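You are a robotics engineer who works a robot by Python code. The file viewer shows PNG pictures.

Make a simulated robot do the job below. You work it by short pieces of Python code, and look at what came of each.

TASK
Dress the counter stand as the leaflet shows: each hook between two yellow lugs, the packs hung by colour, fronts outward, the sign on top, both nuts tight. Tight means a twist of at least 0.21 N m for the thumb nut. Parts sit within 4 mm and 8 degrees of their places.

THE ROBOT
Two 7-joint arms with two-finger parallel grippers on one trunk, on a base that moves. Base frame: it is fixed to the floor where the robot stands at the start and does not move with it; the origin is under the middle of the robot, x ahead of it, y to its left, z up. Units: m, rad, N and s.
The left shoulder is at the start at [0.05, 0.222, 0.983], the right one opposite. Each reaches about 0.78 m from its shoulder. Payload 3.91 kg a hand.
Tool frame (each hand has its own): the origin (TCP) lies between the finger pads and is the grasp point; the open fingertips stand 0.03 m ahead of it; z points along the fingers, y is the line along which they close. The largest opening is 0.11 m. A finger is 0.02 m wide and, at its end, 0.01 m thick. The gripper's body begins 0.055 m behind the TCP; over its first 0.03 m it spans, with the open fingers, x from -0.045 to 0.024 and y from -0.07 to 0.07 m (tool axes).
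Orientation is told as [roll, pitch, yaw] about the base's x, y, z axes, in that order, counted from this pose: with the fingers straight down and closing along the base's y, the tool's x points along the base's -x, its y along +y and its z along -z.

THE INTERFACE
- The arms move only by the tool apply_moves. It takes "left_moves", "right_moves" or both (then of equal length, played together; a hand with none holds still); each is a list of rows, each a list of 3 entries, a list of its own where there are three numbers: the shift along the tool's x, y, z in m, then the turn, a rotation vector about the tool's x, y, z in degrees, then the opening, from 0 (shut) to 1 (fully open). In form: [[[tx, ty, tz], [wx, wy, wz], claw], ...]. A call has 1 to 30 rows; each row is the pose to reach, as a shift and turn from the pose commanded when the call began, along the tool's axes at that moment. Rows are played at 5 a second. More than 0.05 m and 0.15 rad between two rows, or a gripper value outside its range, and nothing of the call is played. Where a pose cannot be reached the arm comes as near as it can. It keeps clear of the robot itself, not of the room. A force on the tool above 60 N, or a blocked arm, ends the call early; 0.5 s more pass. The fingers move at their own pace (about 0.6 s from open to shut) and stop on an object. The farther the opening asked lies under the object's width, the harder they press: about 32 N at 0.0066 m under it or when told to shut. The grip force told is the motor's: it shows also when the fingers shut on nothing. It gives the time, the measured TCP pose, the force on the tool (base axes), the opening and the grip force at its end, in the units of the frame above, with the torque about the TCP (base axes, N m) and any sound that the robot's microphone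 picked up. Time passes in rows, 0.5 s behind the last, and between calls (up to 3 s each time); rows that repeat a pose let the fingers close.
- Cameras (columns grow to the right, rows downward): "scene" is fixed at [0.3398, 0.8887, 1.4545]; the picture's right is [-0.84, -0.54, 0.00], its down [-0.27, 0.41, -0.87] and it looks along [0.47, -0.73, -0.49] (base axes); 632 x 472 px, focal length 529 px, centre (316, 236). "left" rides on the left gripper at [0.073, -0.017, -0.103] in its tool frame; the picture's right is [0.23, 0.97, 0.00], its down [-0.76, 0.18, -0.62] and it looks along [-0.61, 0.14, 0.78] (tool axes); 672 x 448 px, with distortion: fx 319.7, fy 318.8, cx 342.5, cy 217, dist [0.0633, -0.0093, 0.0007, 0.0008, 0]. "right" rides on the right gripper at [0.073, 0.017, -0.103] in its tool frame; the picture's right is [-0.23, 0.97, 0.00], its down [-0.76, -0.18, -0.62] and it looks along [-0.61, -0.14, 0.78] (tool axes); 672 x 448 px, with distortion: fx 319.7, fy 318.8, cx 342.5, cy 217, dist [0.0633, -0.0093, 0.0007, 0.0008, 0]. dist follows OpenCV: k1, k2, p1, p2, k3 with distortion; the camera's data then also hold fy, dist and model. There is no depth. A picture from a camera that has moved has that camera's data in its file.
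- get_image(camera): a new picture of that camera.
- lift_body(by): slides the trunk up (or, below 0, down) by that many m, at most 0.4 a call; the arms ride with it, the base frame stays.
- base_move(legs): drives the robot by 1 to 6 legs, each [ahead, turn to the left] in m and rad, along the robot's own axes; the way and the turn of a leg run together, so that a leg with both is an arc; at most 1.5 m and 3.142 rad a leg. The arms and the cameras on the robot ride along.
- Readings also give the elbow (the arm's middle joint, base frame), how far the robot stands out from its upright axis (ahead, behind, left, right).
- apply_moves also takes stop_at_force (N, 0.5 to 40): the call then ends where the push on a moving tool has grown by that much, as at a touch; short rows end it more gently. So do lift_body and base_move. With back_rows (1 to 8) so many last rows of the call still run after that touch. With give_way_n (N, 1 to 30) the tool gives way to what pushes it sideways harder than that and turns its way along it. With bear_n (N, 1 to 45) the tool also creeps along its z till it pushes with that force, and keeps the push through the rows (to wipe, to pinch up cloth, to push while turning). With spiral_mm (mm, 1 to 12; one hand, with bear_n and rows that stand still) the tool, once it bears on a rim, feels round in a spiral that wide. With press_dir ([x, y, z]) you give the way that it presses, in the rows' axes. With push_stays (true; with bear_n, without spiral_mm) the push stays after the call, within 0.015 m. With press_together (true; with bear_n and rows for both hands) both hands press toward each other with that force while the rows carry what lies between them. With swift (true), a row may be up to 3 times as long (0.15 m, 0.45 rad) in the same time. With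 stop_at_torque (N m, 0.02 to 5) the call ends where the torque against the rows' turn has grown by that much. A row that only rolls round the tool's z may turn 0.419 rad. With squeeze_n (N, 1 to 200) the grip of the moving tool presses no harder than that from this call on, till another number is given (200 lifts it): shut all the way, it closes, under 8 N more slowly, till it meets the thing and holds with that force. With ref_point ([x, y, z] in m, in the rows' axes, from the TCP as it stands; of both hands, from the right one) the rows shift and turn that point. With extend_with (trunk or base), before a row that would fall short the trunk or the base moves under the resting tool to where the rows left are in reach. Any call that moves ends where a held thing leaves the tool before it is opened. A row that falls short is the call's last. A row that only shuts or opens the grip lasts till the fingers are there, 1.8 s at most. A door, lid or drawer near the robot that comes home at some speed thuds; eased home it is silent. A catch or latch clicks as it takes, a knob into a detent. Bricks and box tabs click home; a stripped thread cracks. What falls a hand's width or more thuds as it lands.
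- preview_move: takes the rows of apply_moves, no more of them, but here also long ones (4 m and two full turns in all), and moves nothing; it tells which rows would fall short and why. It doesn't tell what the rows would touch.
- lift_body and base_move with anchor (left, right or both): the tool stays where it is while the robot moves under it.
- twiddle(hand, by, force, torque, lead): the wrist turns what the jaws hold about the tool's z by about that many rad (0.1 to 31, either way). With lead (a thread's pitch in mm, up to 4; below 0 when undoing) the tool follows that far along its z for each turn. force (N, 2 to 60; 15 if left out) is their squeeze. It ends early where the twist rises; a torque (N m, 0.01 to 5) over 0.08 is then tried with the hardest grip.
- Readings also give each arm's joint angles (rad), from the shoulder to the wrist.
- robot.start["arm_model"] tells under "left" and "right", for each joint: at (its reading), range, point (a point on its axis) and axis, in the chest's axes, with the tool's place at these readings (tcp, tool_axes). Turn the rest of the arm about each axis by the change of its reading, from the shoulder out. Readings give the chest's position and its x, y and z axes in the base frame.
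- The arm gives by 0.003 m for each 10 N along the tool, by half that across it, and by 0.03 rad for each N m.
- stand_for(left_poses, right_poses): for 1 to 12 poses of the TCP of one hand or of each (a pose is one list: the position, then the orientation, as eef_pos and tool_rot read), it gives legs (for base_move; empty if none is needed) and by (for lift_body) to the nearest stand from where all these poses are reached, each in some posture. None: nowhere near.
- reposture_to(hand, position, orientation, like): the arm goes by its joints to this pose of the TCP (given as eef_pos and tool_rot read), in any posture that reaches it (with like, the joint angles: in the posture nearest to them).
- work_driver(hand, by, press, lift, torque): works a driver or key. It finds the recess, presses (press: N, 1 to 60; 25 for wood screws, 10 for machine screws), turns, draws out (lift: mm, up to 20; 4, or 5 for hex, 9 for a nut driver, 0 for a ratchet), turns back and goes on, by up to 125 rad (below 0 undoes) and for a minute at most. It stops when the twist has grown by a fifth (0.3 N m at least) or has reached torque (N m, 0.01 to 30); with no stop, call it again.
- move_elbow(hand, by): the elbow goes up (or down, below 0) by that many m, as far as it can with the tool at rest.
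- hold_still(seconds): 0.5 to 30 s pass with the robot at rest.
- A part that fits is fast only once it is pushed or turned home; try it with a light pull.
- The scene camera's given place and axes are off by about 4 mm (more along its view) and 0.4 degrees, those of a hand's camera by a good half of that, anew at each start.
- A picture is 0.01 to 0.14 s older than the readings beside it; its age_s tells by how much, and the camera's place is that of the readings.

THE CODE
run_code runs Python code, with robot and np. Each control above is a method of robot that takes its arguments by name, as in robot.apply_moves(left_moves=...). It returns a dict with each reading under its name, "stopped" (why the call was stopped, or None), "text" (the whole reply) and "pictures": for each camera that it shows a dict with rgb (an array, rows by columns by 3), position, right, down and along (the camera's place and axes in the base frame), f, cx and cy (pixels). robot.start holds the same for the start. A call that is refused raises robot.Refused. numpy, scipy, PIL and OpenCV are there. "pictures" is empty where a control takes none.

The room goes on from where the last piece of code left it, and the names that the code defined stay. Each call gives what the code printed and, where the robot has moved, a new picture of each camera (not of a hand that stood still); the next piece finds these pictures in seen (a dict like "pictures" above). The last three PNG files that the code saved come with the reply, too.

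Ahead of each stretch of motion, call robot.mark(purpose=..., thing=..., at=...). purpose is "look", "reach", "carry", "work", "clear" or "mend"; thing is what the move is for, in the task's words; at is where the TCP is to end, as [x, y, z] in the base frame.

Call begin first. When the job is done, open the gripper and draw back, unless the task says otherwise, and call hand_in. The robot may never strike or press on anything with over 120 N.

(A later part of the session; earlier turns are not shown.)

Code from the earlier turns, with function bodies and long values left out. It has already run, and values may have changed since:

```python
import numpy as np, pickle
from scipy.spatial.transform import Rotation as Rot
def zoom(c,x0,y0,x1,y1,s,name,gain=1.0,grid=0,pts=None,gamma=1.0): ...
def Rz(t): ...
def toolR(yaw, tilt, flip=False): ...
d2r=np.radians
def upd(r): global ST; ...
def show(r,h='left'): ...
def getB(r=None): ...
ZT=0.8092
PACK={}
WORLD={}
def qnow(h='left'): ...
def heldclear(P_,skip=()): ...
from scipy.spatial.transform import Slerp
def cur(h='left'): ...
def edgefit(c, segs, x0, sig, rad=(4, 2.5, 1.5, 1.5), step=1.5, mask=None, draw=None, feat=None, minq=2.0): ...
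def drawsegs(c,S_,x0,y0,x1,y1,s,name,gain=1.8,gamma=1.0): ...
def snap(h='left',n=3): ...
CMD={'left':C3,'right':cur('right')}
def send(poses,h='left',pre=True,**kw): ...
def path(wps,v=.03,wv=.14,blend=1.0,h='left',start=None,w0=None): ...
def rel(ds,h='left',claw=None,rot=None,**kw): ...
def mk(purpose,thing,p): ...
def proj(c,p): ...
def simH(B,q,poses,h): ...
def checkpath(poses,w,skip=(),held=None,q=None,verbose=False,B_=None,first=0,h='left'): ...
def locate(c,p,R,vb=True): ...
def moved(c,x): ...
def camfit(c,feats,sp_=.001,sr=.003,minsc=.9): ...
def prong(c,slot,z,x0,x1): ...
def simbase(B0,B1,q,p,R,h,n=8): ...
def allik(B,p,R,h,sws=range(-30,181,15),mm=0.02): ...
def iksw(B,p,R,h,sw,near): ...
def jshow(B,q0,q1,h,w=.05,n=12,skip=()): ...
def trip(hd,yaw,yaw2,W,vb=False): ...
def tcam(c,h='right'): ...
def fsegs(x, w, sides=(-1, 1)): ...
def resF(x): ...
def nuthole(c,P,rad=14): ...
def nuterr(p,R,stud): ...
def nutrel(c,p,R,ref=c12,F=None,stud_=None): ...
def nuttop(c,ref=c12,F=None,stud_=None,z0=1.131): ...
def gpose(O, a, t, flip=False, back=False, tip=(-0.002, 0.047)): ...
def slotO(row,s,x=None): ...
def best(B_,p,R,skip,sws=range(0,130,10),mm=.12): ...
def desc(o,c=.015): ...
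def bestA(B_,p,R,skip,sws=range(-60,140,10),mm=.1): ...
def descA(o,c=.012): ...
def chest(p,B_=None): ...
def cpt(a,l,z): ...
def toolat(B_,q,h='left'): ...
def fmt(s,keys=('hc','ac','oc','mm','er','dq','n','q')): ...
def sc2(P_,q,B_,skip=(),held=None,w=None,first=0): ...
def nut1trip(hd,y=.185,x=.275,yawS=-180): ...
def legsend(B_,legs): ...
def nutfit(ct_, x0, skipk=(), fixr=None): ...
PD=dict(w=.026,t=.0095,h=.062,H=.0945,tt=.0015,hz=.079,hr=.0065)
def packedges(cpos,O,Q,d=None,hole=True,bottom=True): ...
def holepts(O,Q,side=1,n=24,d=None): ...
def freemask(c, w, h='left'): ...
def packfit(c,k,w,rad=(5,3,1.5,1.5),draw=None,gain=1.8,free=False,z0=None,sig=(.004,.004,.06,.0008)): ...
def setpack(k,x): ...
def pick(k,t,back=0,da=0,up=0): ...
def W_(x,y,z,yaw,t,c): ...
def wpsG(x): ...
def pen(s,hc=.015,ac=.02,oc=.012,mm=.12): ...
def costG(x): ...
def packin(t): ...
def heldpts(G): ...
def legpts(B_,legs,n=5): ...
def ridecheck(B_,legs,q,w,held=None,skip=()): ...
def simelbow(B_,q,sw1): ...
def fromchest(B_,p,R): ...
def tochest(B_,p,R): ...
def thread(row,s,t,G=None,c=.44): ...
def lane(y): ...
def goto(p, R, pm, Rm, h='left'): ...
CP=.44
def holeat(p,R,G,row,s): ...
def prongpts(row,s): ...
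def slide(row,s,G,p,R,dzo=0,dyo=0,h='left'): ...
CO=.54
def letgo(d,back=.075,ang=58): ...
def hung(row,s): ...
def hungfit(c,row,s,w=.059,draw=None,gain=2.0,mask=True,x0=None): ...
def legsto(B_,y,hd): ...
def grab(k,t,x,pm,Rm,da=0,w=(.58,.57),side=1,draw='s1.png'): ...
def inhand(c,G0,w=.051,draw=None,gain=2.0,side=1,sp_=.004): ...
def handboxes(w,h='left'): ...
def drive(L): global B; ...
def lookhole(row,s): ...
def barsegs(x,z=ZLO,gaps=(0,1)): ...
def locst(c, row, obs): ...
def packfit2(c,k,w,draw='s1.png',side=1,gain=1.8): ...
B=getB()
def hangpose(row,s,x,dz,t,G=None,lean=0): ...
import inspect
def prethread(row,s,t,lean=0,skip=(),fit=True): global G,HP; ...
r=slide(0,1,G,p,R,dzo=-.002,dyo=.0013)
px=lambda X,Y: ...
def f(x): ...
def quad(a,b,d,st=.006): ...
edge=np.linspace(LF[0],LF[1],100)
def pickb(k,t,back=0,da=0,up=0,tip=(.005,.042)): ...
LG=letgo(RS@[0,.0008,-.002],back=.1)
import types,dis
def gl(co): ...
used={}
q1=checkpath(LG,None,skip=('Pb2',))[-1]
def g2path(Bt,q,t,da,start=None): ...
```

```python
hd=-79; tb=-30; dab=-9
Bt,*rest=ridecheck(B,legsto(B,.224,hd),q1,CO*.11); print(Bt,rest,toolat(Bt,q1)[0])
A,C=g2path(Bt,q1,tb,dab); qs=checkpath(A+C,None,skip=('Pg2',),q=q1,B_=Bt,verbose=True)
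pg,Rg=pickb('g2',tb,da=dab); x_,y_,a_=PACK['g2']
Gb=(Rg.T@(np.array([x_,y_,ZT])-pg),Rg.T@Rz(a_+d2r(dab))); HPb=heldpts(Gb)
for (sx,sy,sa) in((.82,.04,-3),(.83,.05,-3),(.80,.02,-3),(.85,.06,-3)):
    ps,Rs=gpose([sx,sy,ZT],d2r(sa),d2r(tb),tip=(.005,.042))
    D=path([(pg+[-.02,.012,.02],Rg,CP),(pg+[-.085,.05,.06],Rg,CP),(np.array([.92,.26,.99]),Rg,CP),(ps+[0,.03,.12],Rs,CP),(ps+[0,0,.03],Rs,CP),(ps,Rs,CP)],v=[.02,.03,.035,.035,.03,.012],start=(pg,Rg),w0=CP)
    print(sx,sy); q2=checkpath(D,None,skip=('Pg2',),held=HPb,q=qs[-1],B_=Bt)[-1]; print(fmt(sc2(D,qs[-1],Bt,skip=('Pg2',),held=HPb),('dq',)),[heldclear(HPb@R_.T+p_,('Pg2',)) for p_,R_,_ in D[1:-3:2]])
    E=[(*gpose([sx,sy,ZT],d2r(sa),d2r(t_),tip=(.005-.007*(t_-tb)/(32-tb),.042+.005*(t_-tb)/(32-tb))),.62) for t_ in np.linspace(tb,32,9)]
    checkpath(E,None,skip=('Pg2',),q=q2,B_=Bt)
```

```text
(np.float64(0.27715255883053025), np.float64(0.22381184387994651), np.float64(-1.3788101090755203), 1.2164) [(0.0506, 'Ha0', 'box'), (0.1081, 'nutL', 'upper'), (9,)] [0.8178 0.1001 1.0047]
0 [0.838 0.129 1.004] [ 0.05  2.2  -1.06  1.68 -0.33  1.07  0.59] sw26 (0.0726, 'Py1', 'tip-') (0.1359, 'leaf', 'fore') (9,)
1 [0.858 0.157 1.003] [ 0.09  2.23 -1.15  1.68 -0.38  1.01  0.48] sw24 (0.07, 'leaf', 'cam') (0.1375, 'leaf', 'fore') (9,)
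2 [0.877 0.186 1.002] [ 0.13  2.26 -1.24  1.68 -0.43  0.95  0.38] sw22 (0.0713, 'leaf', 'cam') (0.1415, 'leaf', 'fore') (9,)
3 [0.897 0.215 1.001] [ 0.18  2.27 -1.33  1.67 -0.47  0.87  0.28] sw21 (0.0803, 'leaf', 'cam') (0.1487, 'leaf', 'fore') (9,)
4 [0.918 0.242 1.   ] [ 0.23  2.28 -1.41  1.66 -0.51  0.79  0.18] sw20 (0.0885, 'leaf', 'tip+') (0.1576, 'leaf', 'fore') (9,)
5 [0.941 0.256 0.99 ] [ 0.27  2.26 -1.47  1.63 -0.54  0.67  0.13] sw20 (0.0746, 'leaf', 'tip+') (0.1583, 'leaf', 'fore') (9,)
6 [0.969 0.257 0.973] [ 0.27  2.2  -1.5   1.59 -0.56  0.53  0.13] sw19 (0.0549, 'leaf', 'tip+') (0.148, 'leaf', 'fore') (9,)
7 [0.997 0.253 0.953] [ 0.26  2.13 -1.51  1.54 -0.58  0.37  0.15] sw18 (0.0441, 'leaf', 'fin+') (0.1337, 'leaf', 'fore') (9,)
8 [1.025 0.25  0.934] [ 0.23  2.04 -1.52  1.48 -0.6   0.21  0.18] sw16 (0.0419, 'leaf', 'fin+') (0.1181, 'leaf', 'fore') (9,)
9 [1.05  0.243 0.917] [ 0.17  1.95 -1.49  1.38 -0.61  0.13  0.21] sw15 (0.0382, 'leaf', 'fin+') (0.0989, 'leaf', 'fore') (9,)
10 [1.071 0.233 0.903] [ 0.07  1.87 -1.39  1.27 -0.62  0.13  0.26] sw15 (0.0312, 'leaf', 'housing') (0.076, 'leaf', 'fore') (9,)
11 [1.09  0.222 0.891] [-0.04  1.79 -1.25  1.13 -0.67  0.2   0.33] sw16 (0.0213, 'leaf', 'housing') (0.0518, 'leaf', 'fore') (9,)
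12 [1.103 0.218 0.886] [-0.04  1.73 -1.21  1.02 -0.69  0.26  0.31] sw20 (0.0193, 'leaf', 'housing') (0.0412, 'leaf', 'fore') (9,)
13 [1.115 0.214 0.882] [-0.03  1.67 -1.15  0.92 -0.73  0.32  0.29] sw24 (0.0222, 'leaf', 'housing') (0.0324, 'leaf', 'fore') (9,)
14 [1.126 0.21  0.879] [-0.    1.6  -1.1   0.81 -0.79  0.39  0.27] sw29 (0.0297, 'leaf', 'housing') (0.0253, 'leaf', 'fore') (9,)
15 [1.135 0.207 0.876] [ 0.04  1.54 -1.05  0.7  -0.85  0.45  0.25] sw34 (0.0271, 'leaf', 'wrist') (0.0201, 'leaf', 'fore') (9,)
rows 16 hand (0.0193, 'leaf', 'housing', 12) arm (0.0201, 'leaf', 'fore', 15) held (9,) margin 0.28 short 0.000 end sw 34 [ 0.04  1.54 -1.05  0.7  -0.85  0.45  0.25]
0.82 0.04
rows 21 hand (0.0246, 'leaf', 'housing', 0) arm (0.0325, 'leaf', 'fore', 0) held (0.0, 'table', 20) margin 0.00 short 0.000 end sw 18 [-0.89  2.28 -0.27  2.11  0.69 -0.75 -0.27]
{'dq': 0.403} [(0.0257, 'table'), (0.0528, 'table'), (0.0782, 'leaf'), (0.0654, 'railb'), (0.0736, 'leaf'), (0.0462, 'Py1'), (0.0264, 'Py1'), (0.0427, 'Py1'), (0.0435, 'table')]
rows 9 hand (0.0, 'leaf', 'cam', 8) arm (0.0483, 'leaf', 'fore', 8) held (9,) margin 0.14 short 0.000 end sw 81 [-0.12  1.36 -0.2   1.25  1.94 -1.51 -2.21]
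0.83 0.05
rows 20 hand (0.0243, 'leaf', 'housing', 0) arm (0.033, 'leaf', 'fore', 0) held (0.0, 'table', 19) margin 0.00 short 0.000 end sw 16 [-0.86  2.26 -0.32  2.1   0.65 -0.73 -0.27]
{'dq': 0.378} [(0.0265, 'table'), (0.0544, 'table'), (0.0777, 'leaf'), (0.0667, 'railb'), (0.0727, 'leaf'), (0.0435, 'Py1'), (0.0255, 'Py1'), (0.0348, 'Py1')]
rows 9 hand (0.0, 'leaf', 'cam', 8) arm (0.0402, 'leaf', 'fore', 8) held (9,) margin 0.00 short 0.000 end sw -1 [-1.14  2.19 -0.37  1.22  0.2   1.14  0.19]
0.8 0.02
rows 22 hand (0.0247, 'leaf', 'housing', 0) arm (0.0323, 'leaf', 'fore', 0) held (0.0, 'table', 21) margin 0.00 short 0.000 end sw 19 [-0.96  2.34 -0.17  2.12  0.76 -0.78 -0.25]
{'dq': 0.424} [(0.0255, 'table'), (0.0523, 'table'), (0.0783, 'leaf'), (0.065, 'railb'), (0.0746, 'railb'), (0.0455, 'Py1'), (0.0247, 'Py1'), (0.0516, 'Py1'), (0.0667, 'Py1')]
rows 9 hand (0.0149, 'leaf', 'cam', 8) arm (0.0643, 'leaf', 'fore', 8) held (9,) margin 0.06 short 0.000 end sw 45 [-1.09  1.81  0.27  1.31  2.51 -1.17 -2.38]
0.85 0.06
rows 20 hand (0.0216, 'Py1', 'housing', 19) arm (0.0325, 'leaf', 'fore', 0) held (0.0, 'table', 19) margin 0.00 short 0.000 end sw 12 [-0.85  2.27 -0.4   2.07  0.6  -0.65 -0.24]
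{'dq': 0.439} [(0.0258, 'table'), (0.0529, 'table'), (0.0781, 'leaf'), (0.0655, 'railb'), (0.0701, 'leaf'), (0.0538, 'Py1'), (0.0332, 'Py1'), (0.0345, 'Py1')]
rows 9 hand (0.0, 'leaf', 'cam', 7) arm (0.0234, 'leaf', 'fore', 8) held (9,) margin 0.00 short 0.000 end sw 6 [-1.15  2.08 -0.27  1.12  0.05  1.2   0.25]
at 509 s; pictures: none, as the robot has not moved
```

```python
def g2set(pg,Rg,sx,sy,sa,tb):
    ps,Rs=gpose([sx,sy,ZT],d2r(sa),d2r(tb),tip=(.005,.042))
    Rm=Slerp([0,1],Rot.from_matrix([Rg,Rs]))(.25).as_matrix()
    return path([(pg+[-.02,.015,.018],Rg,CP),(pg+[-.07,.06,.03],Rm,CP),(ps+[0,0,.02],Rs,CP),(ps,Rs,CP)],v=[.02,.03,.03,.01],wv=.145,start=(pg,Rg),w0=CP)
def g2pitch(O,a,tb,tf,n=None):
    n=n or int(np.ceil(d2r(tf-tb)/.14))
    return [(*gpose(O,a,d2r(t_),tip=(.005-.007*(t_-tb)/(tf-tb),.042+.005*(t_-tb)/(tf-tb))),.62) for t_ in np.linspace(tb,tf,n+1)[1:]]
for tb in(-26,-30):
  A,C=g2path(Bt,q1,tb,dab); q3=simH(Bt,q1,A+C,'left')[-1]; pg,Rg=C[-1][:2]
  for (sx,sy) in((.985,.29),(.985,.33),(1.005,.30)):
    for sa in(50,65,80):
        D=g2set(pg,Rg,sx,sy,sa,tb); s1=sc2(D[:-2],q3,Bt,skip=('Pg2',),held=HPb,first=1); s1b=sc2(D[-2:],s1['q'],Bt,skip=('Pg2',))
        E=g2pitch([sx,sy,ZT],d2r(sa),tb,24); s2=sc2(E,s1b['q'],Bt,skip=('Pg2',),first=0)
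        print(tb,sx,sy,sa,fmt(s1,('hc','ac','oc','mm','er','dq','n')),round(s1b['hc'],3),round(s1b['q'][5],2),'|',fmt(s2,('hc','ac','mm','er','dq')),np.round(s2['q'],2))
```

```text
-26 0.985 0.29 50 {'hc': 0.029, 'ac': 0.031, 'oc': 0.017, 'mm': 0.358, 'er': 0.0, 'dq': 0.213, 'n': 9} 0.022 0.17 | {'hc': 0.014, 'ac': 0.089, 'mm': 0.476, 'er': 0.0, 'dq': 0.317} [ 0.08  1.53 -1.91  0.51  0.51  1.41  0.47]
-26 0.985 0.29 65 {'hc': 0.028, 'ac': 0.03, 'oc': 0.017, 'mm': 0.335, 'er': 0.0, 'dq': 0.22, 'n': 11} 0.02 0.38 | {'hc': 0.01, 'ac': 0.073, 'mm': 0.52, 'er': 0.0, 'dq': 0.267} [ 0.15  1.63 -1.96  0.72  0.59  1.26  0.6 ]
-26 0.985 0.29 80 {'hc': 0.027, 'ac': 0.03, 'oc': 0.017, 'mm': 0.365, 'er': 0.0, 'dq': 0.24, 'n': 12} 0.019 0.6 | {'hc': 0.009, 'ac': 0.059, 'mm': 0.512, 'er': 0.0, 'dq': 0.223} [ 0.23  1.71 -1.99  0.9   0.64  1.1   0.74]
-26 0.985 0.33 50 {'hc': 0.029, 'ac': 0.031, 'oc': 0.017, 'mm': 0.489, 'er': 0.0, 'dq': 0.213, 'n': 9} 0.02 0.14 | {'hc': 0.012, 'ac': 0.117, 'mm': 0.131, 'er': 0.001, 'dq': 0.791} [-0.24  1.33 -2.35  0.17  1.26  1.63  0.45]
-26 0.985 0.33 65 {'hc': 0.026, 'ac': 0.03, 'oc': 0.017, 'mm': 0.439, 'er': 0.0, 'dq': 0.21, 'n': 11} 0.018 0.34 | {'hc': 0.008, 'ac': 0.102, 'mm': 0.237, 'er': 0.0, 'dq': 0.442} [ 0.11  1.5  -2.33  0.55  0.98  1.44  0.51]
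-26 0.985 0.33 80 {'hc': 0.025, 'ac': 0.03, 'oc': 0.017, 'mm': 0.461, 'er': 0.0, 'dq': 0.236, 'n': 12} 0.017 0.56 | {'hc': 0.007, 'ac': 0.09, 'mm': 0.295, 'er': 0.0, 'dq': 0.304} [ 0.22  1.62 -2.27  0.78  0.91  1.26  0.64]
-26 1.005 0.3 50 {'hc': 0.029, 'ac': 0.031, 'oc': 0.017, 'mm': 0.413, 'er': 0.0, 'dq': 0.213, 'n': 9} 0.039 0.24 | {'hc': 0.033, 'ac': 0.084, 'mm': 0.259, 'er': 0.012, 'dq': 0.317} [-0.07  1.43 -1.91  0.29  0.66  1.53  0.49]
-26 1.005 0.3 65 {'hc': 0.029, 'ac': 0.03, 'oc': 0.017, 'mm': 0.38, 'er': 0.0, 'dq': 0.215, 'n': 11} 0.038 0.45 | {'hc': 0.029, 'ac': 0.068, 'mm': 0.327, 'er': 0.0, 'dq': 0.331} [-0.15  1.45 -1.89  0.36  0.8   1.45  0.67]
-26 1.005 0.3 80 {'hc': 0.029, 'ac': 0.03, 'oc': 0.017, 'mm': 0.396, 'er': 0.0, 'dq': 0.237, 'n': 12} 0.03 0.68 | {'hc': 0.029, 'ac': 0.056, 'mm': 0.53, 'er': 0.0, 'dq': 0.26} [-0.02  1.59 -1.93  0.68  0.81  1.25  0.76]
-30 0.985 0.29 50 {'hc': 0.026, 'ac': 0.034, 'oc': 0.018, 'mm': 0.154, 'er': 0.0, 'dq': 0.206, 'n': 9} 0.022 0.11 | {'hc': 0.014, 'ac': 0.086, 'mm': 0.335, 'er': 0.0, 'dq': 0.305} [-0.1   1.53 -1.7   0.51  0.48  1.4   0.47]
-30 0.985 0.29 65 {'hc': 0.027, 'ac': 0.033, 'oc': 0.017, 'mm': 0.079, 'er': 0.0, 'dq': 0.196, 'n': 11} 0.02 0.33 | {'hc': 0.01, 'ac': 0.068, 'mm': 0.253, 'er': 0.0, 'dq': 0.26} [-0.07  1.62 -1.77  0.72  0.63  1.27  0.59]
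-30 0.985 0.29 80 {'hc': 0.026, 'ac': 0.033, 'oc': 0.017, 'mm': 0.054, 'er': 0.0, 'dq': 0.241, 'n': 12} 0.019 0.57 | {'hc': 0.009, 'ac': 0.051, 'mm': 0.223, 'er': 0.0, 'dq': 0.238} [ 0.    1.7  -1.84  0.9   0.73  1.12  0.71]
-30 0.985 0.33 50 {'hc': 0.026, 'ac': 0.034, 'oc': 0.018, 'mm': 0.261, 'er': 0.0, 'dq': 0.173, 'n': 9} 0.02 0.07 | {'hc': 0.012, 'ac': 0.113, 'mm': 0.14, 'er': 0.001, 'dq': 0.621} [-0.27  1.34 -2.17  0.17  1.11  1.62  0.45]
-30 0.985 0.33 65 {'hc': 0.026, 'ac': 0.033, 'oc': 0.017, 'mm': 0.159, 'er': 0.0, 'dq': 0.196, 'n': 11} 0.018 0.28 | {'hc': 0.008, 'ac': 0.095, 'mm': 0.365, 'er': 0.0, 'dq': 0.318} [-0.11  1.51 -2.05  0.55  0.92  1.42  0.52]
-30 0.985 0.33 80 {'hc': 0.025, 'ac': 0.033, 'oc': 0.017, 'mm': 0.124, 'er': 0.0, 'dq': 0.241, 'n': 12} 0.017 0.52 | {'hc': 0.007, 'ac': 0.08, 'mm': 0.286, 'er': 0.0, 'dq': 0.25} [-0.09  1.61 -1.99  0.78  0.95  1.27  0.63]
-30 1.005 0.3 50 {'hc': 0.026, 'ac': 0.034, 'oc': 0.018, 'mm': 0.174, 'er': 0.0, 'dq': 0.195, 'n': 9} 0.037 0.16 | {'hc': 0.033, 'ac': 0.08, 'mm': 0.21, 'er': 0.011, 'dq': 0.306} [-0.23  1.41 -1.61  0.24  0.52  1.54  0.52]
-30 1.005 0.3 65 {'hc': 0.027, 'ac': 0.033, 'oc': 0.017, 'mm': 0.089, 'er': 0.0, 'dq': 0.196, 'n': 11} 0.037 0.39 | {'hc': 0.029, 'ac': 0.061, 'mm': 0.244, 'er': 0.0, 'dq': 0.335} [-0.3   1.45 -1.63  0.36  0.69  1.44  0.68]
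-30 1.005 0.3 80 {'hc': 0.026, 'ac': 0.033, 'oc': 0.017, 'mm': 0.049, 'er': 0.0, 'dq': 0.241, 'n': 12} 0.019 0.64 | {'hc': 0.029, 'ac': 0.046, 'mm': 0.227, 'er': 0.0, 'dq': 0.228} [-0.21  1.59 -1.75  0.68  0.82  1.25  0.76]
at 509 s; pictures: none, as the robot has not moved
```

```python
mk('clear','blue pack',LG[-1][0])
r=send(LG); show(r)
c,p,R=snap('left',6)
for s_i in(1,2,3): hungfit(c,0,s_i,draw='s1.png' if s_i==1 else None)
zoom(c,0,0,672,448,2,'s2.png',gain=1.8,pts=proj(c,np.vstack([prongpts(0,k) for k in range(4)])))
```

```text
stop None | pos [0.7636, -0.2459, 1.0062] rot [0.002, -0.535, 3.101] F [0.0, 0.7, -0.4] T [-0.02, 0.04, 0.01] w 0.0589 0.0 q [0.01, 2.164, -0.963, 1.674, -0.284, 1.115, 0.695] elb [0.7413, -0.0765, 1.3681]
    left joints allow a turn about the tool's z of : [4.189, -2.967]
hung 0 1 mm [0.  0.5 0.3] deg [ 0.4 -1.  -0.1] 0.28 262
hung 0 2 mm [-1.7  0.1  0.2] deg [-0.5 -0.6  0.6] 0.36 180
hung 0 3 mm [ 0.5 -0.7  0.7] deg [ 0.9 -0.3 -0.2] 0.25 225
at 511 s; pictures: scene, left, s1.png, s2.png
```

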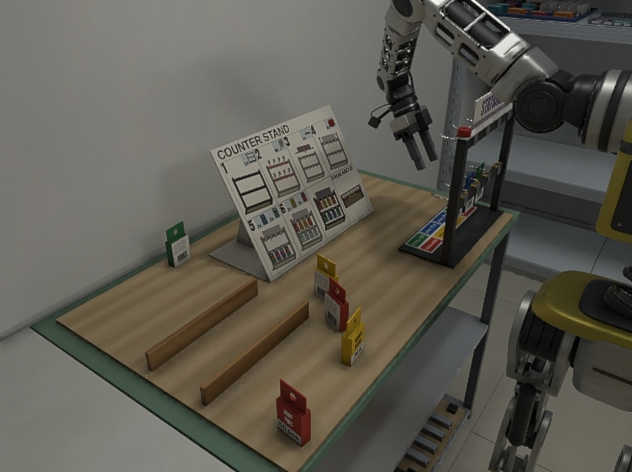

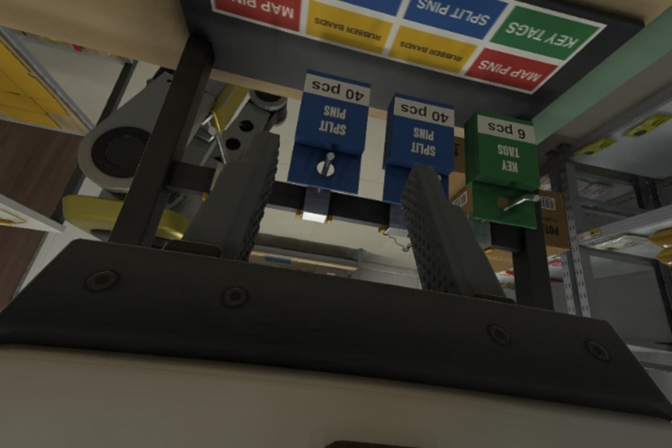

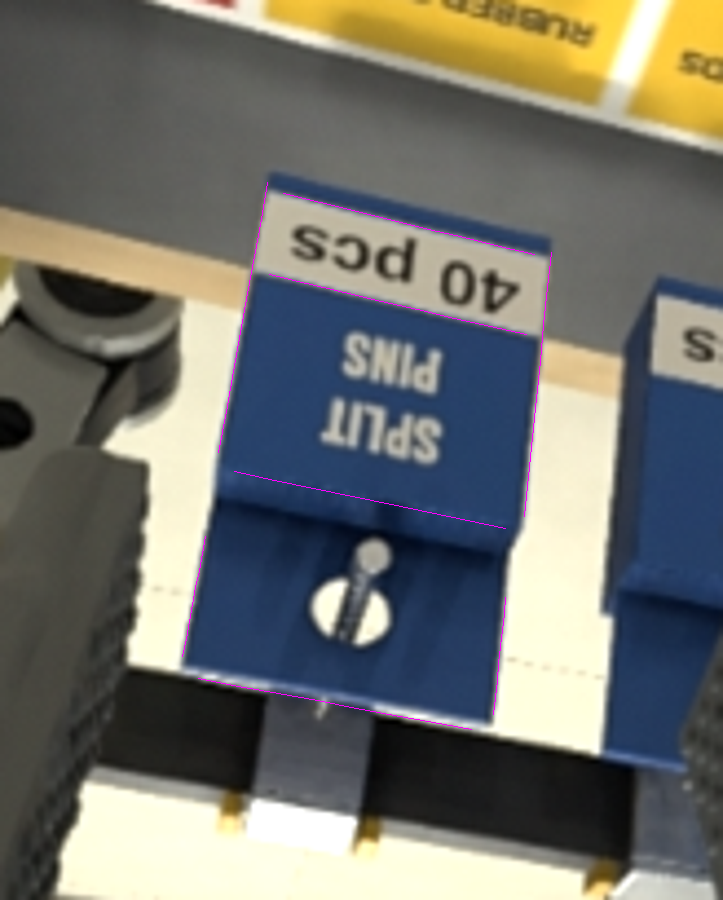

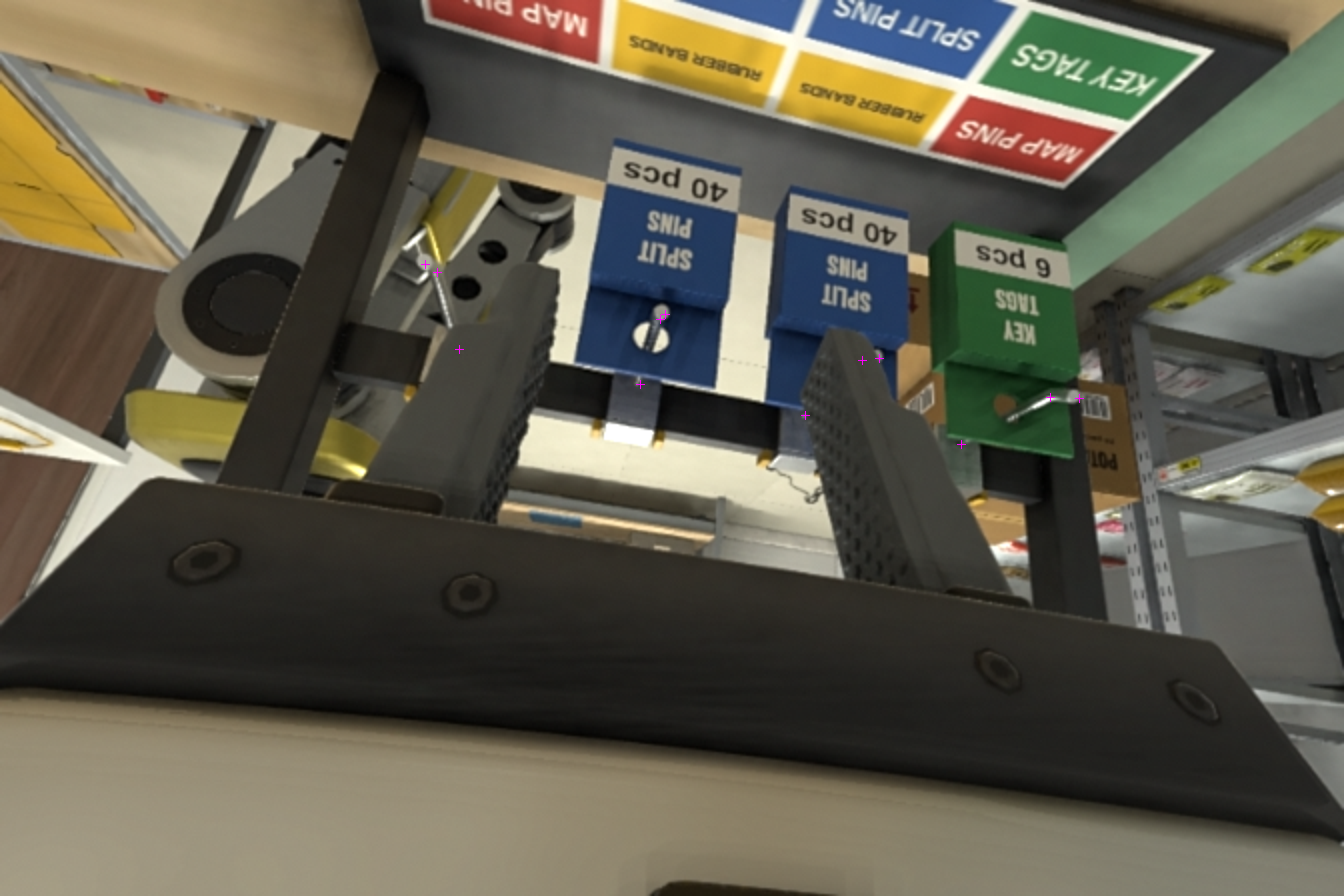

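```python
tb=-27; dab=-9
pg,Rg=pickb('g2',tb,da=dab); mk('reach','green pack',pg)
L=legsto(B,.224,-79); rc=ridecheck(B,L,qnow(),CO*.11); print(rc); assert rc[1][0]>.03 and rc[2][0]>.04
r=drive(L)
yw=np.degrees(PACK['g2'][2])+180+dab
A=path([W_(.93,.262,1.0,yw-4,0,.7),(pg+[-.1,.046,.05],toolR(d2r(yw-3),d2r(tb+4)),.75),(pg+[-.065,.03,.027],Rg,.75)],v=[.035,.035,.025],wv=.14)
checkpath(A,None); s_=sc2(A,qnow(),B); print(fmt(s_)); assert s_['hc']>.022 and s_['ac']>.04 and s_['er']<.002
r=send(A); show(r)
c,p,R=snap('left',6); x=packfit2(c,'g2',.082,side=-1)
zoom(c,0,0,672,448,2,'s2.png',gain=1.8,pts=proj(c,np.vstack([edge[::4],WORLD['foot'][::11]])))
```

```text
((np.float64(0.27715255883053025), np.float64(0.22381184387994651), np.float64(-1.3788101090755203), 1.2164), (0.0495, 'Ha0', 'box'), (0.108, 'nutL', 'upper'), (9,))
left cmd vs read (array([-2. , -4.2,  0.3]), array([-6.4, -3.1,  4. ]))
right cmd vs read (array([-1.7,  0.4, -0.6]), array([ 1.1, -1.3,  0.9]))
None [ 0.278  0.225 -1.378  1.216] -78.9 514.0
rows 12 hand (0.0336, 'leaf', 'housing', 11) arm (0.0735, 'leaf', 'fore', 11) held (9,) margin 0.28 short 0.000 end sw 16 [ 0.11  1.87 -1.4   1.23 -0.63  0.23  0.28]
{'hc': 0.034, 'ac': 0.074, 'oc': 9, 'mm': 0.282, 'er': 0.0, 'dq': 0.121, 'n': 12, 'q': [0.107, 1.865, -1.397, 1.233, -0.635, 0.225, 0.278]}
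stop None | pos [1.0695, 0.2364, 0.9029] rot [0.0, 0.471, 3.035] F [-0.1, -1.6, -0.4] T [-0.02, -0.01, 0.02] w 0.082 0.1 q [0.098, 1.862, -1.393, 1.23, -0.62, 0.222, 0.267] elb [0.7887, 0.2753, 1.2834]
    left joints allow a turn about the tool's z of : [3.665, -4.014]
g2 [ -0.6   1.  -15.2  -1.5] {'n': 121, 'rms': 0.45, 'per': [(0, 18, 0.05), (1, 1, -0.54), (2, 31, 0.29), (3, 20, -0.46), (4, 17, -0.2), (5, 8, -0.29), (6, 3, 0.09), (7, 10, -0.41), (8, 13, 0.51)]}
at 517 s; pictures: scene, right, left, s1.png, s2.png
```

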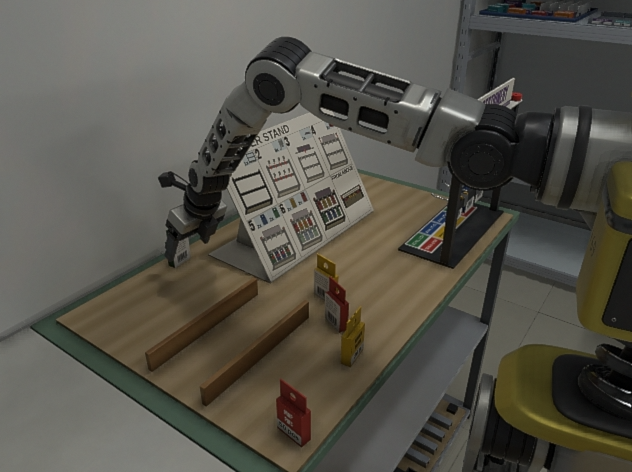

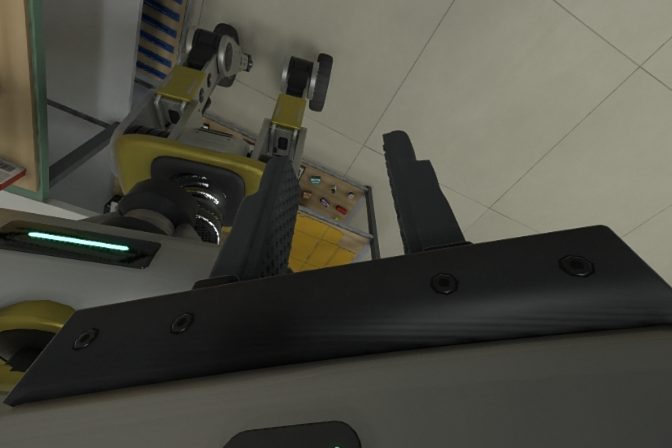

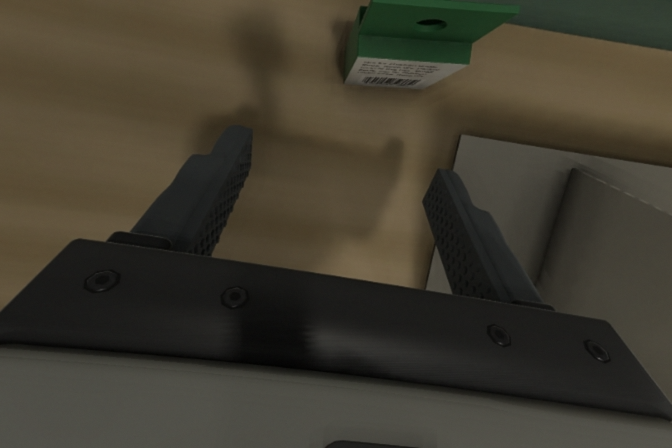

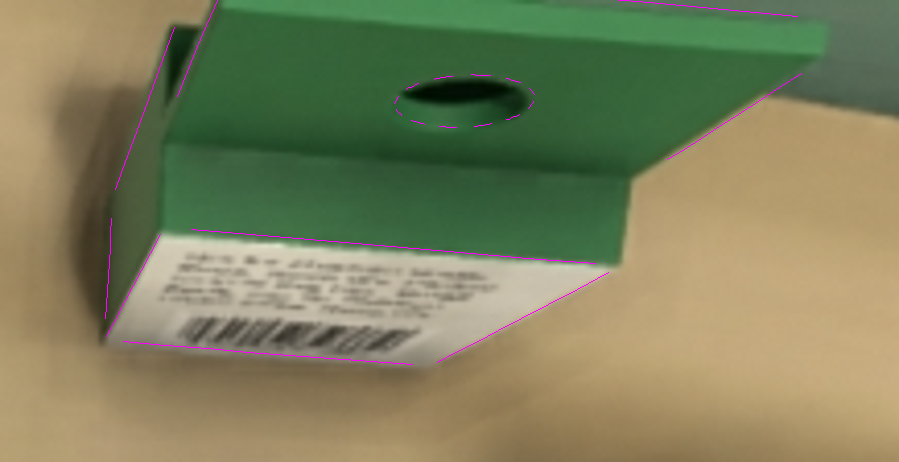

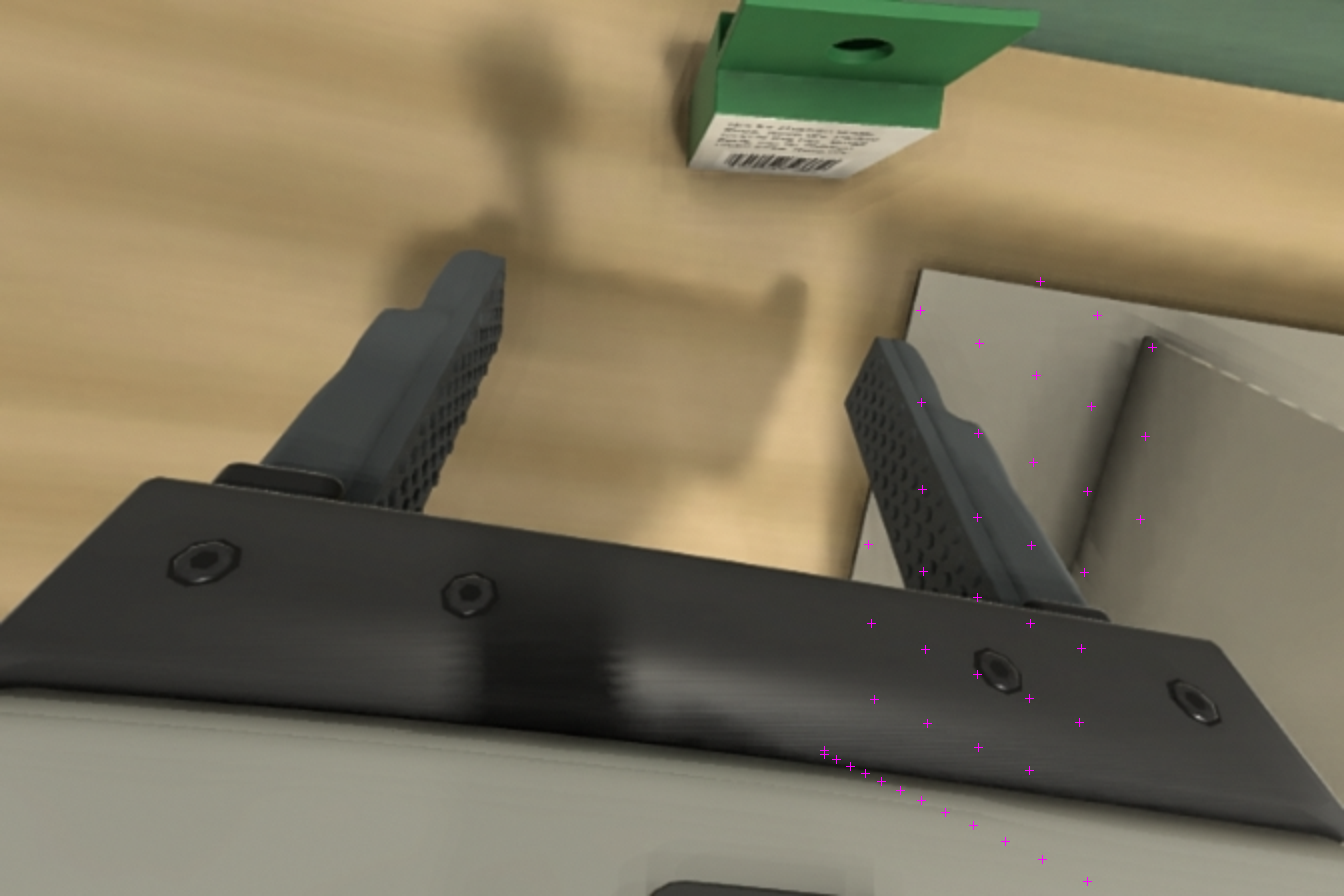

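```python
setpack('g2',x); dab=-8
pg,Rg=pickb('g2',tb,da=dab); pc,Rc=goto(pg+[0,0,x[3]],Rg,p,R)
C=path([(pc+[-.032,.013,.012],Rc,.75),(pc+[-.012,.004,.003],Rc,.7),(pc,Rc,.62)],v=[.022,.016,.012])
checkpath(C,None,verbose=True); s_=sc2(C,qnow(),B,skip=('Pg2',)); assert s_['hc']>.015 and s_['ac']>.014 and s_['er']<.002
r=send(C+[(pc,Rc,CP)]); show(r); WORLD.pop('Pg2',None)
c,p,R=snap('left',6)
pp,RR=gpose([0,0,0],0,d2r(tb),tip=(.005,.042)); Gb0=((-pp)@RR,RR.T)
zoom(c,200,0,520,320,3,'s1.png',gain=2.0,pts=proj(tcam(c,'left'),heldpts(Gb0)[::23]))
```

```text
0 [1.087 0.229 0.897] [ 0.09  1.8  -1.34  1.11 -0.64  0.29  0.26] sw19 (0.0282, 'leaf', 'housing') (0.0573, 'leaf', 'fore') (9,)
1 [1.102 0.222 0.89 ] [ 0.09  1.72 -1.28  0.99 -0.68  0.35  0.25] sw22 (0.0148, 'Pg2', 'tip+') (0.0433, 'leaf', 'fore') (9,)
2 [1.116 0.216 0.884] [ 0.1   1.65 -1.22  0.86 -0.73  0.42  0.24] sw27 (0.0061, 'Pg2', 'tip+') (0.0324, 'leaf', 'fore') (9,)
3 [1.127 0.212 0.88 ] [ 0.13  1.58 -1.17  0.74 -0.79  0.49  0.22] sw32 (0.0074, 'Pg2', 'tip+') (0.025, 'leaf', 'fore') (9,)
4 [1.137 0.208 0.877] [ 0.19  1.5  -1.12  0.6  -0.86  0.57  0.18] sw38 (0.0063, 'Pg2', 'tip+') (0.0202, 'leaf', 'fore') (9,)
rows 5 hand (0.0061, 'Pg2', 'tip+', 2) arm (0.0202, 'leaf', 'fore', 4) held (9,) margin 0.57 short 0.000 end sw 38 [ 0.19  1.5  -1.12  0.6  -0.86  0.57  0.18]
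stop None | pos [1.1351, 0.2072, 0.8766] rot [-0.003, 0.474, 3.032] F [0.2, 0.3, 1.1] T [0.01, 0.03, 0.06] w 0.0526 18.4 q [0.169, 1.511, -1.117, 0.621, -0.852, 0.557, 0.19] elb [0.7978, 0.261, 1.1829]
    left joints allow a turn about the tool's z of : [3.142, -2.793]
at 519 s; pictures: scene, left, s1.png
```

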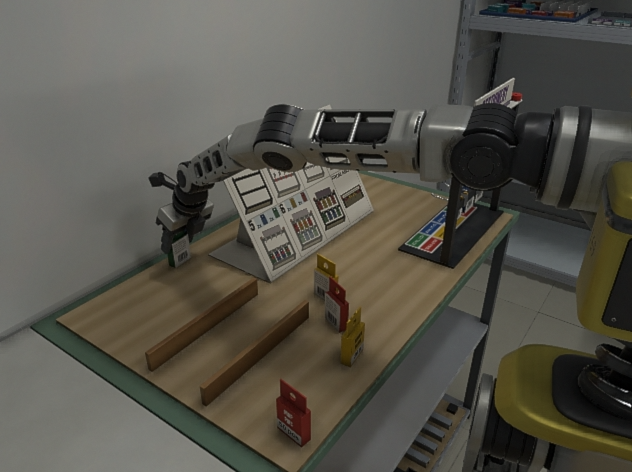

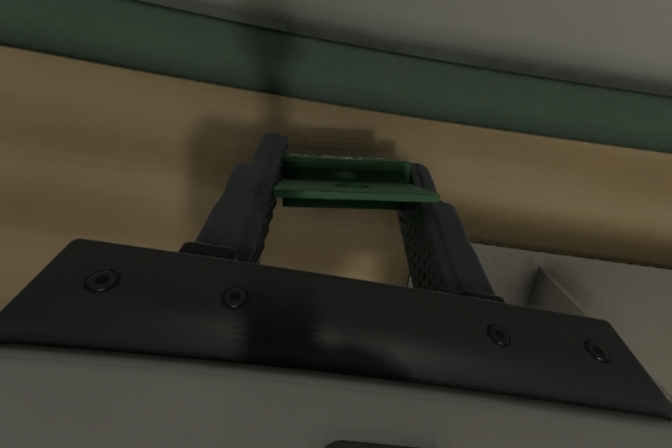

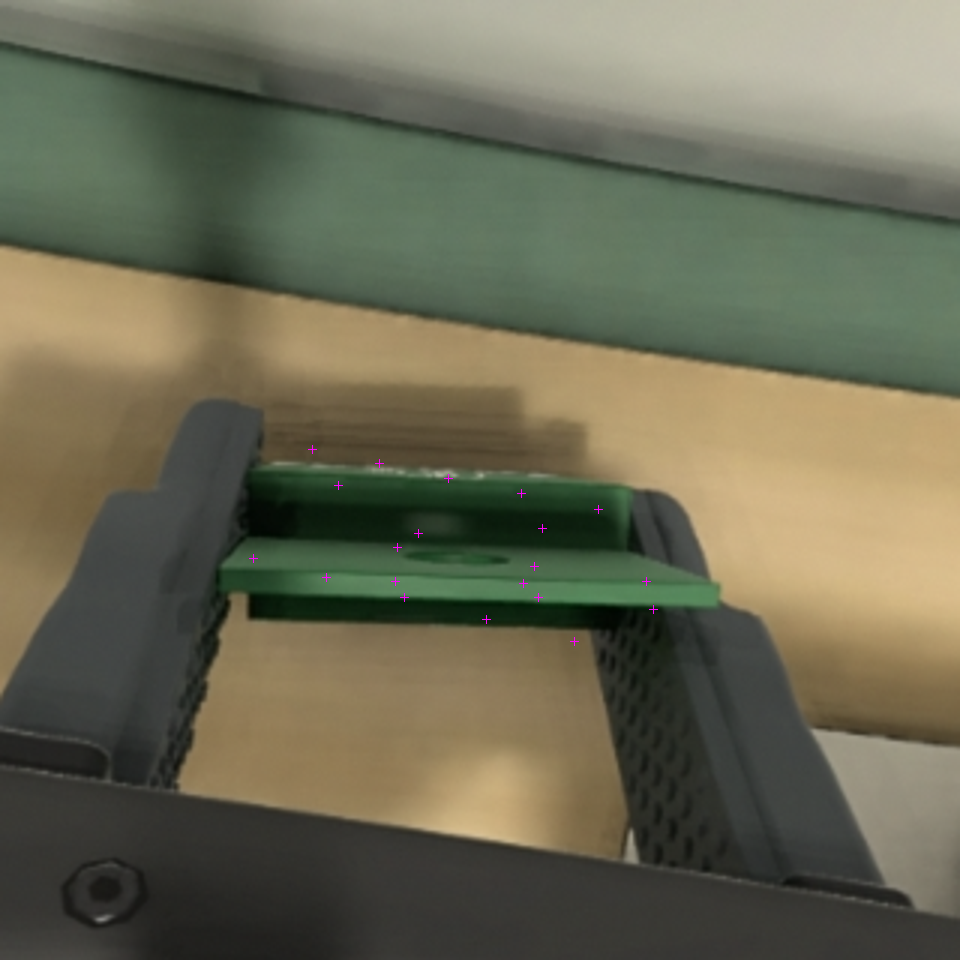

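```python
def topfit(c,G0,w,draw=None):
    # pack seen from above in the fingers: tab top, body top edges
    ct_=tcam(c,'left')
    def pose(x): return G0[0]+G0[1]@x[:3],G0[1]@Rot.from_rotvec(x[3:6]).as_matrix()
    def sg(x):
        O,Q=pose(x); f=lambda *v:O+Q@np.array(v); t,w_,h,H,tt=PD['t'],PD['w'],PD['h'],PD['H'],PD['tt']
        return [(f(a,-w_+.003,z),f(a,w_-.003,z),0) for a,z in((-tt,H),(tt,H),(-t,h),(t,h),(tt,h))]+[(f(tt,s*w_,h+.006),f(tt,s*w_,H-.002),0) for s in(1,-1)]
    x,info=edgefit(ct_,sg,np.zeros(6),[.002,.001,.001,.01,.03,.06],rad=(4,2,1.5,1.5),mask=None,minq=1.0)
    if draw: drawsegs(ct_,sg(x),240,110,470,250,4.5,draw,gain=2.2)
    print('in hand',np.round(x*1000,1),info); return pose(x)
x_,y_,a_=PACK['g2']; Gb=(R.T@(np.array([x_,y_,ZT])-p),R.T@Rz(a_)); Gb=topfit(c,Gb,.05,'s1.png'); HPb=heldpts(Gb)
def standpose(G,O,a): R_=Rz(a)@G[1].T; return np.array(O)-R_@G[0],R_
OS=np.array([.997,.30,ZT]); aS=d2r(68)
ps,Rs=standpose(Gb,OS,aS); pg,Rg=CMD['left']; ps,Rs=goto(ps,Rs,p,R)
Rm=Slerp([0,1],Rot.from_matrix([Rg,Rs]))(.25).as_matrix()
D=path([(pg+[-.016,.014,.02],Rg,CP),(pg+[-.07,.06,.03],Rm,CP),(ps+[0,0,.012],Rs,CP)],v=[.018,.03,.03],wv=.145)
qs=checkpath(D,None,held=HPb,verbose=True); print(ps)
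E=g2pitch(OS,aS,tb,24); checkpath(E,None,q=qs[-1]);
```

```text
in hand [-1.7  0.4 -0.9 -3.9  3.3 12.1] {'n': 288, 'rms': 0.5, 'per': [(0, 60, 0.22), (1, 34, -0.55), (2, 60, 0.08), (3, 60, 0.4), (4, 54, -0.89), (5, 5, -0.29), (6, 15, 0.07)]}
0 [1.126 0.217 0.889] [ 0.1   1.62 -1.17  0.77 -0.73  0.48  0.21] sw30 (0.0311, 'leaf', 'housing') (0.0311, 'leaf', 'fore') (0.0109, 'table')
1 [1.111 0.231 0.897] [ 0.05  1.72 -1.25  0.94 -0.68  0.39  0.3 ] sw22 (0.029, 'leaf', 'housing') (0.0449, 'leaf', 'fore') (0.0195, 'table')
2 [1.09  0.248 0.902] [-0.04  1.82 -1.28  1.11 -0.68  0.3   0.48] sw15 (0.0373, 'leaf', 'housing') (0.062, 'leaf', 'fore') (0.0248, 'table')
3 [1.071 0.263 0.905] [-0.18  1.89 -1.26  1.23 -0.68  0.23  0.69] sw7 (0.0449, 'leaf', 'housing') (0.0749, 'leaf', 'fore') (0.0271, 'table')
4 [1.056 0.272 0.904] [-0.36  1.94 -1.18  1.3  -0.66  0.19  0.89] sw-0 (0.0471, 'leaf', 'housing') (0.0791, 'leaf', 'fore') (0.0263, 'table')
5 [1.044 0.277 0.901] [-0.54  1.98 -1.1   1.34 -0.62  0.19  1.06] sw-6 (0.0453, 'leaf', 'housing') (0.0772, 'leaf', 'fore') (0.0235, 'table')
6 [1.032 0.281 0.898] [-0.67  2.02 -1.04  1.37 -0.57  0.21  1.2 ] sw-11 (0.0445, 'leaf', 'housing') (0.0752, 'leaf', 'fore') (0.0207, 'table')
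7 [1.02  0.286 0.895] [-0.76  2.05 -1.    1.39 -0.51  0.24  1.33] sw-14 (0.0449, 'leaf', 'housing') (0.0732, 'leaf', 'fore') (0.0178, 'table')
8 [1.008 0.29  0.893] [-0.83  2.07 -0.97  1.4  -0.45  0.28  1.44] sw-17 (0.0471, 'leaf', 'housing') (0.0713, 'leaf', 'fore') (0.015, 'table')
9 [0.996 0.294 0.89 ] [-0.89  2.08 -0.95  1.4  -0.4   0.34  1.54] sw-19 (0.0378, 'railb', 'tip-') (0.0695, 'leaf', 'fore') (0.0121, 'table')
rows 10 hand (0.029, 'leaf', 'housing', 1) arm (0.0311, 'leaf', 'fore', 0) held (0.0109, 'table', 0) margin 0.27 short 0.000 end sw -19 [-0.89  2.08 -0.95  1.4  -0.4   0.34  1.54]
[0.9963 0.2943 0.8777]
rows 7 hand (0.0211, 'railb', 'tip-', 3) arm (0.0681, 'leaf', 'fore', 0) held (9,) margin 0.42 short 0.000 end sw -21 [-0.07  1.56 -1.86  0.6   0.72  1.33  0.64]
at 519 s; pictures: s1.png
```

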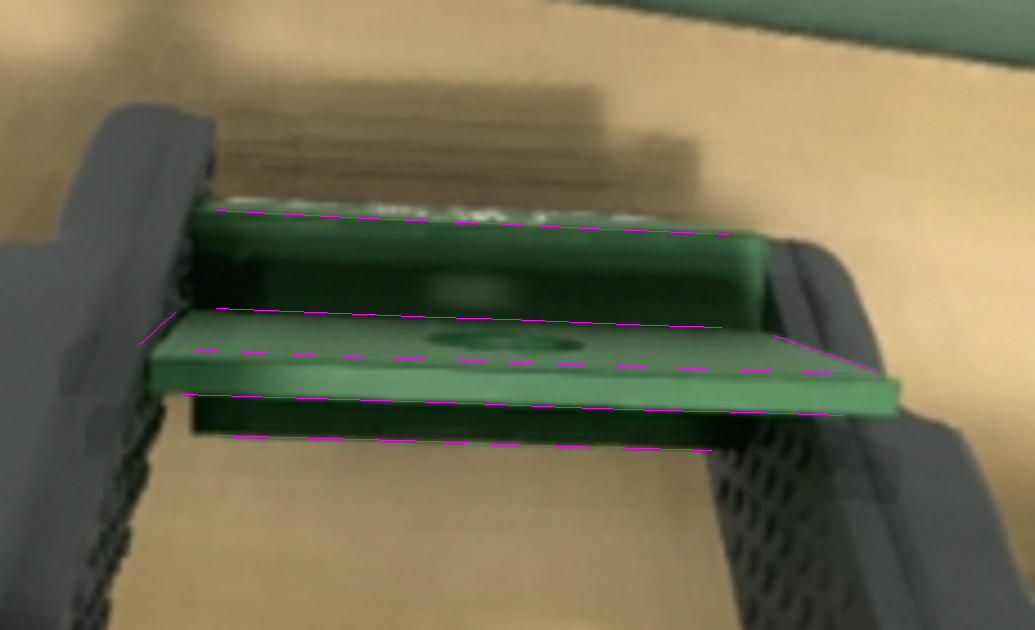

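```python
mk('carry','green pack',ps)
r=send(D); show(r)
c,p,R=snap('left',6); Gb2=topfit(c,Gb,.05,'s1.png')
O=p+R@Gb2[0]; Q=R@Gb2[1]; print(O-[0,0,ZT],np.degrees(Rot.from_matrix(Q).as_euler('xyz')))
```

```text
stop None | pos [0.9934, 0.2957, 0.8894] rot [-0.005, 0.478, -2.107] F [0.1, 0.8, -0.2] T [0.01, 0.01, -0.01] w 0.0523 18.4 q [-0.88, 2.084, -0.953, 1.415, -0.41, 0.328, 1.553] elb [0.7863, 0.1625, 1.2905]
    left joints allow a turn about the tool's z of : [5.061, -2.094]
in hand [-0.8 -0.9 -2.8  0.4  4.5  2.7] {'n': 247, 'rms': 0.54, 'per': [(0, 60, 0.12), (1, 15, -0.81), (2, 60, 0.17), (3, 31, 1.23), (4, 60, -0.53), (5, 6, 0.14), (6, 15, -0.14)]}
[0.9969 0.3005 0.0086] [-0.1663  0.2299 68.3641]
at 522 s; pictures: scene, left, s1.png
```

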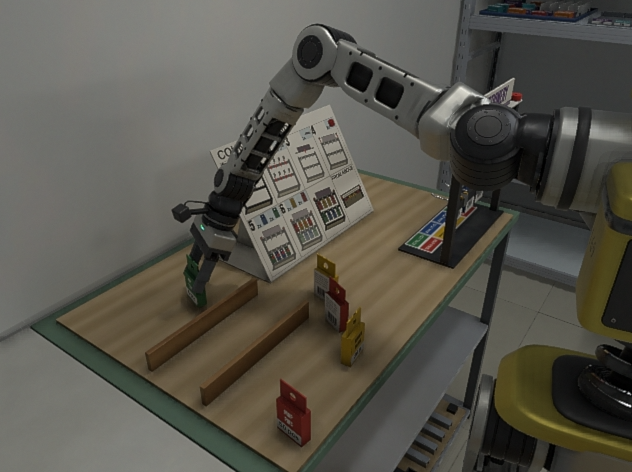

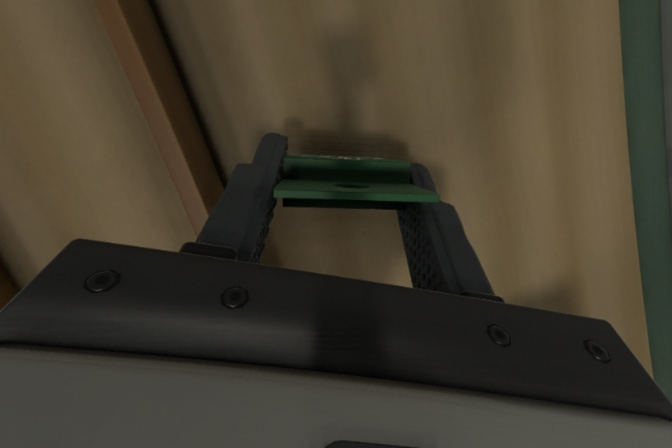

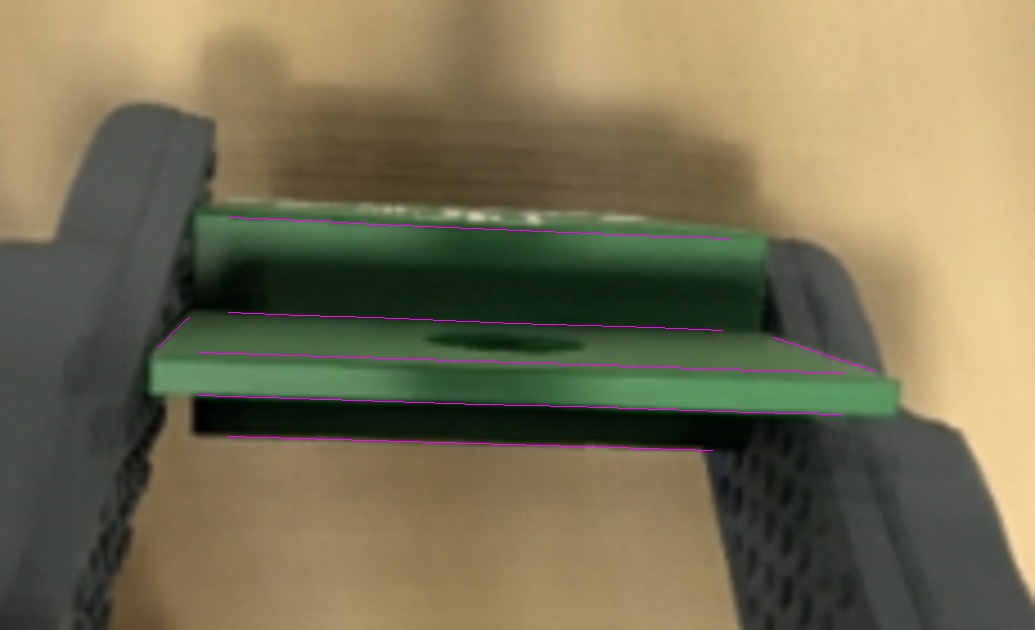

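```python
r=rel([[0,0,-z] for z in(.005,.009,.0115,.013,.0145)],stop_at_force=2); show(r)
c,p,R=snap('left',6); Gb3=topfit(c,Gb,.05); O=p+R@Gb[0]; Q=R@Gb[1]; print(p,O-[0,0,ZT],np.degrees(Rot.from_matrix(Q).as_euler('xyz')))
```

```text
STOPPED stopped in row 5 (left hand): the force on the tool changed by as much as was asked; the commanded pose now lies on the row's line, as far along as the tool got
stop stopped in row 5 (left hand): the force on the tool changed by as much as was asked; the commanded pose now lies on the row's line, as far along as the tool got | pos [0.994, 0.2933, 0.8762] rot [-0.004, 0.478, -2.111] F [0.0, 0.8, -0.6] T [0.0, 0.0, -0.03] w 0.0523 18.6 q [-0.937, 2.065, -0.901, 1.391, -0.417, 0.319, 1.569] elb [0.7917, 0.1632, 1.279]
    left joints allow a turn about the tool's z of : [5.061, -1.92]
    stopped in row 5 (left hand) : the force on the tool changed by as much as was asked; the commanded pose now lies on the row's line, as far along as the tool got
in hand [-0.9 -0.9 -3.2 -0.4  5.2  2.6] {'n': 238, 'rms': 0.45, 'per': [(0, 60, 0.07), (1, 13, -0.89), (2, 60, 0.18), (3, 24, 0.41), (4, 60, -0.46), (5, 6, 0.28), (6, 15, -0.37)]}
[0.9939 0.2934 0.8761] [ 0.9971  0.3001 -0.0014] [-0.2318 -0.0135 67.9971]
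at 523 s; pictures: scene, left
```

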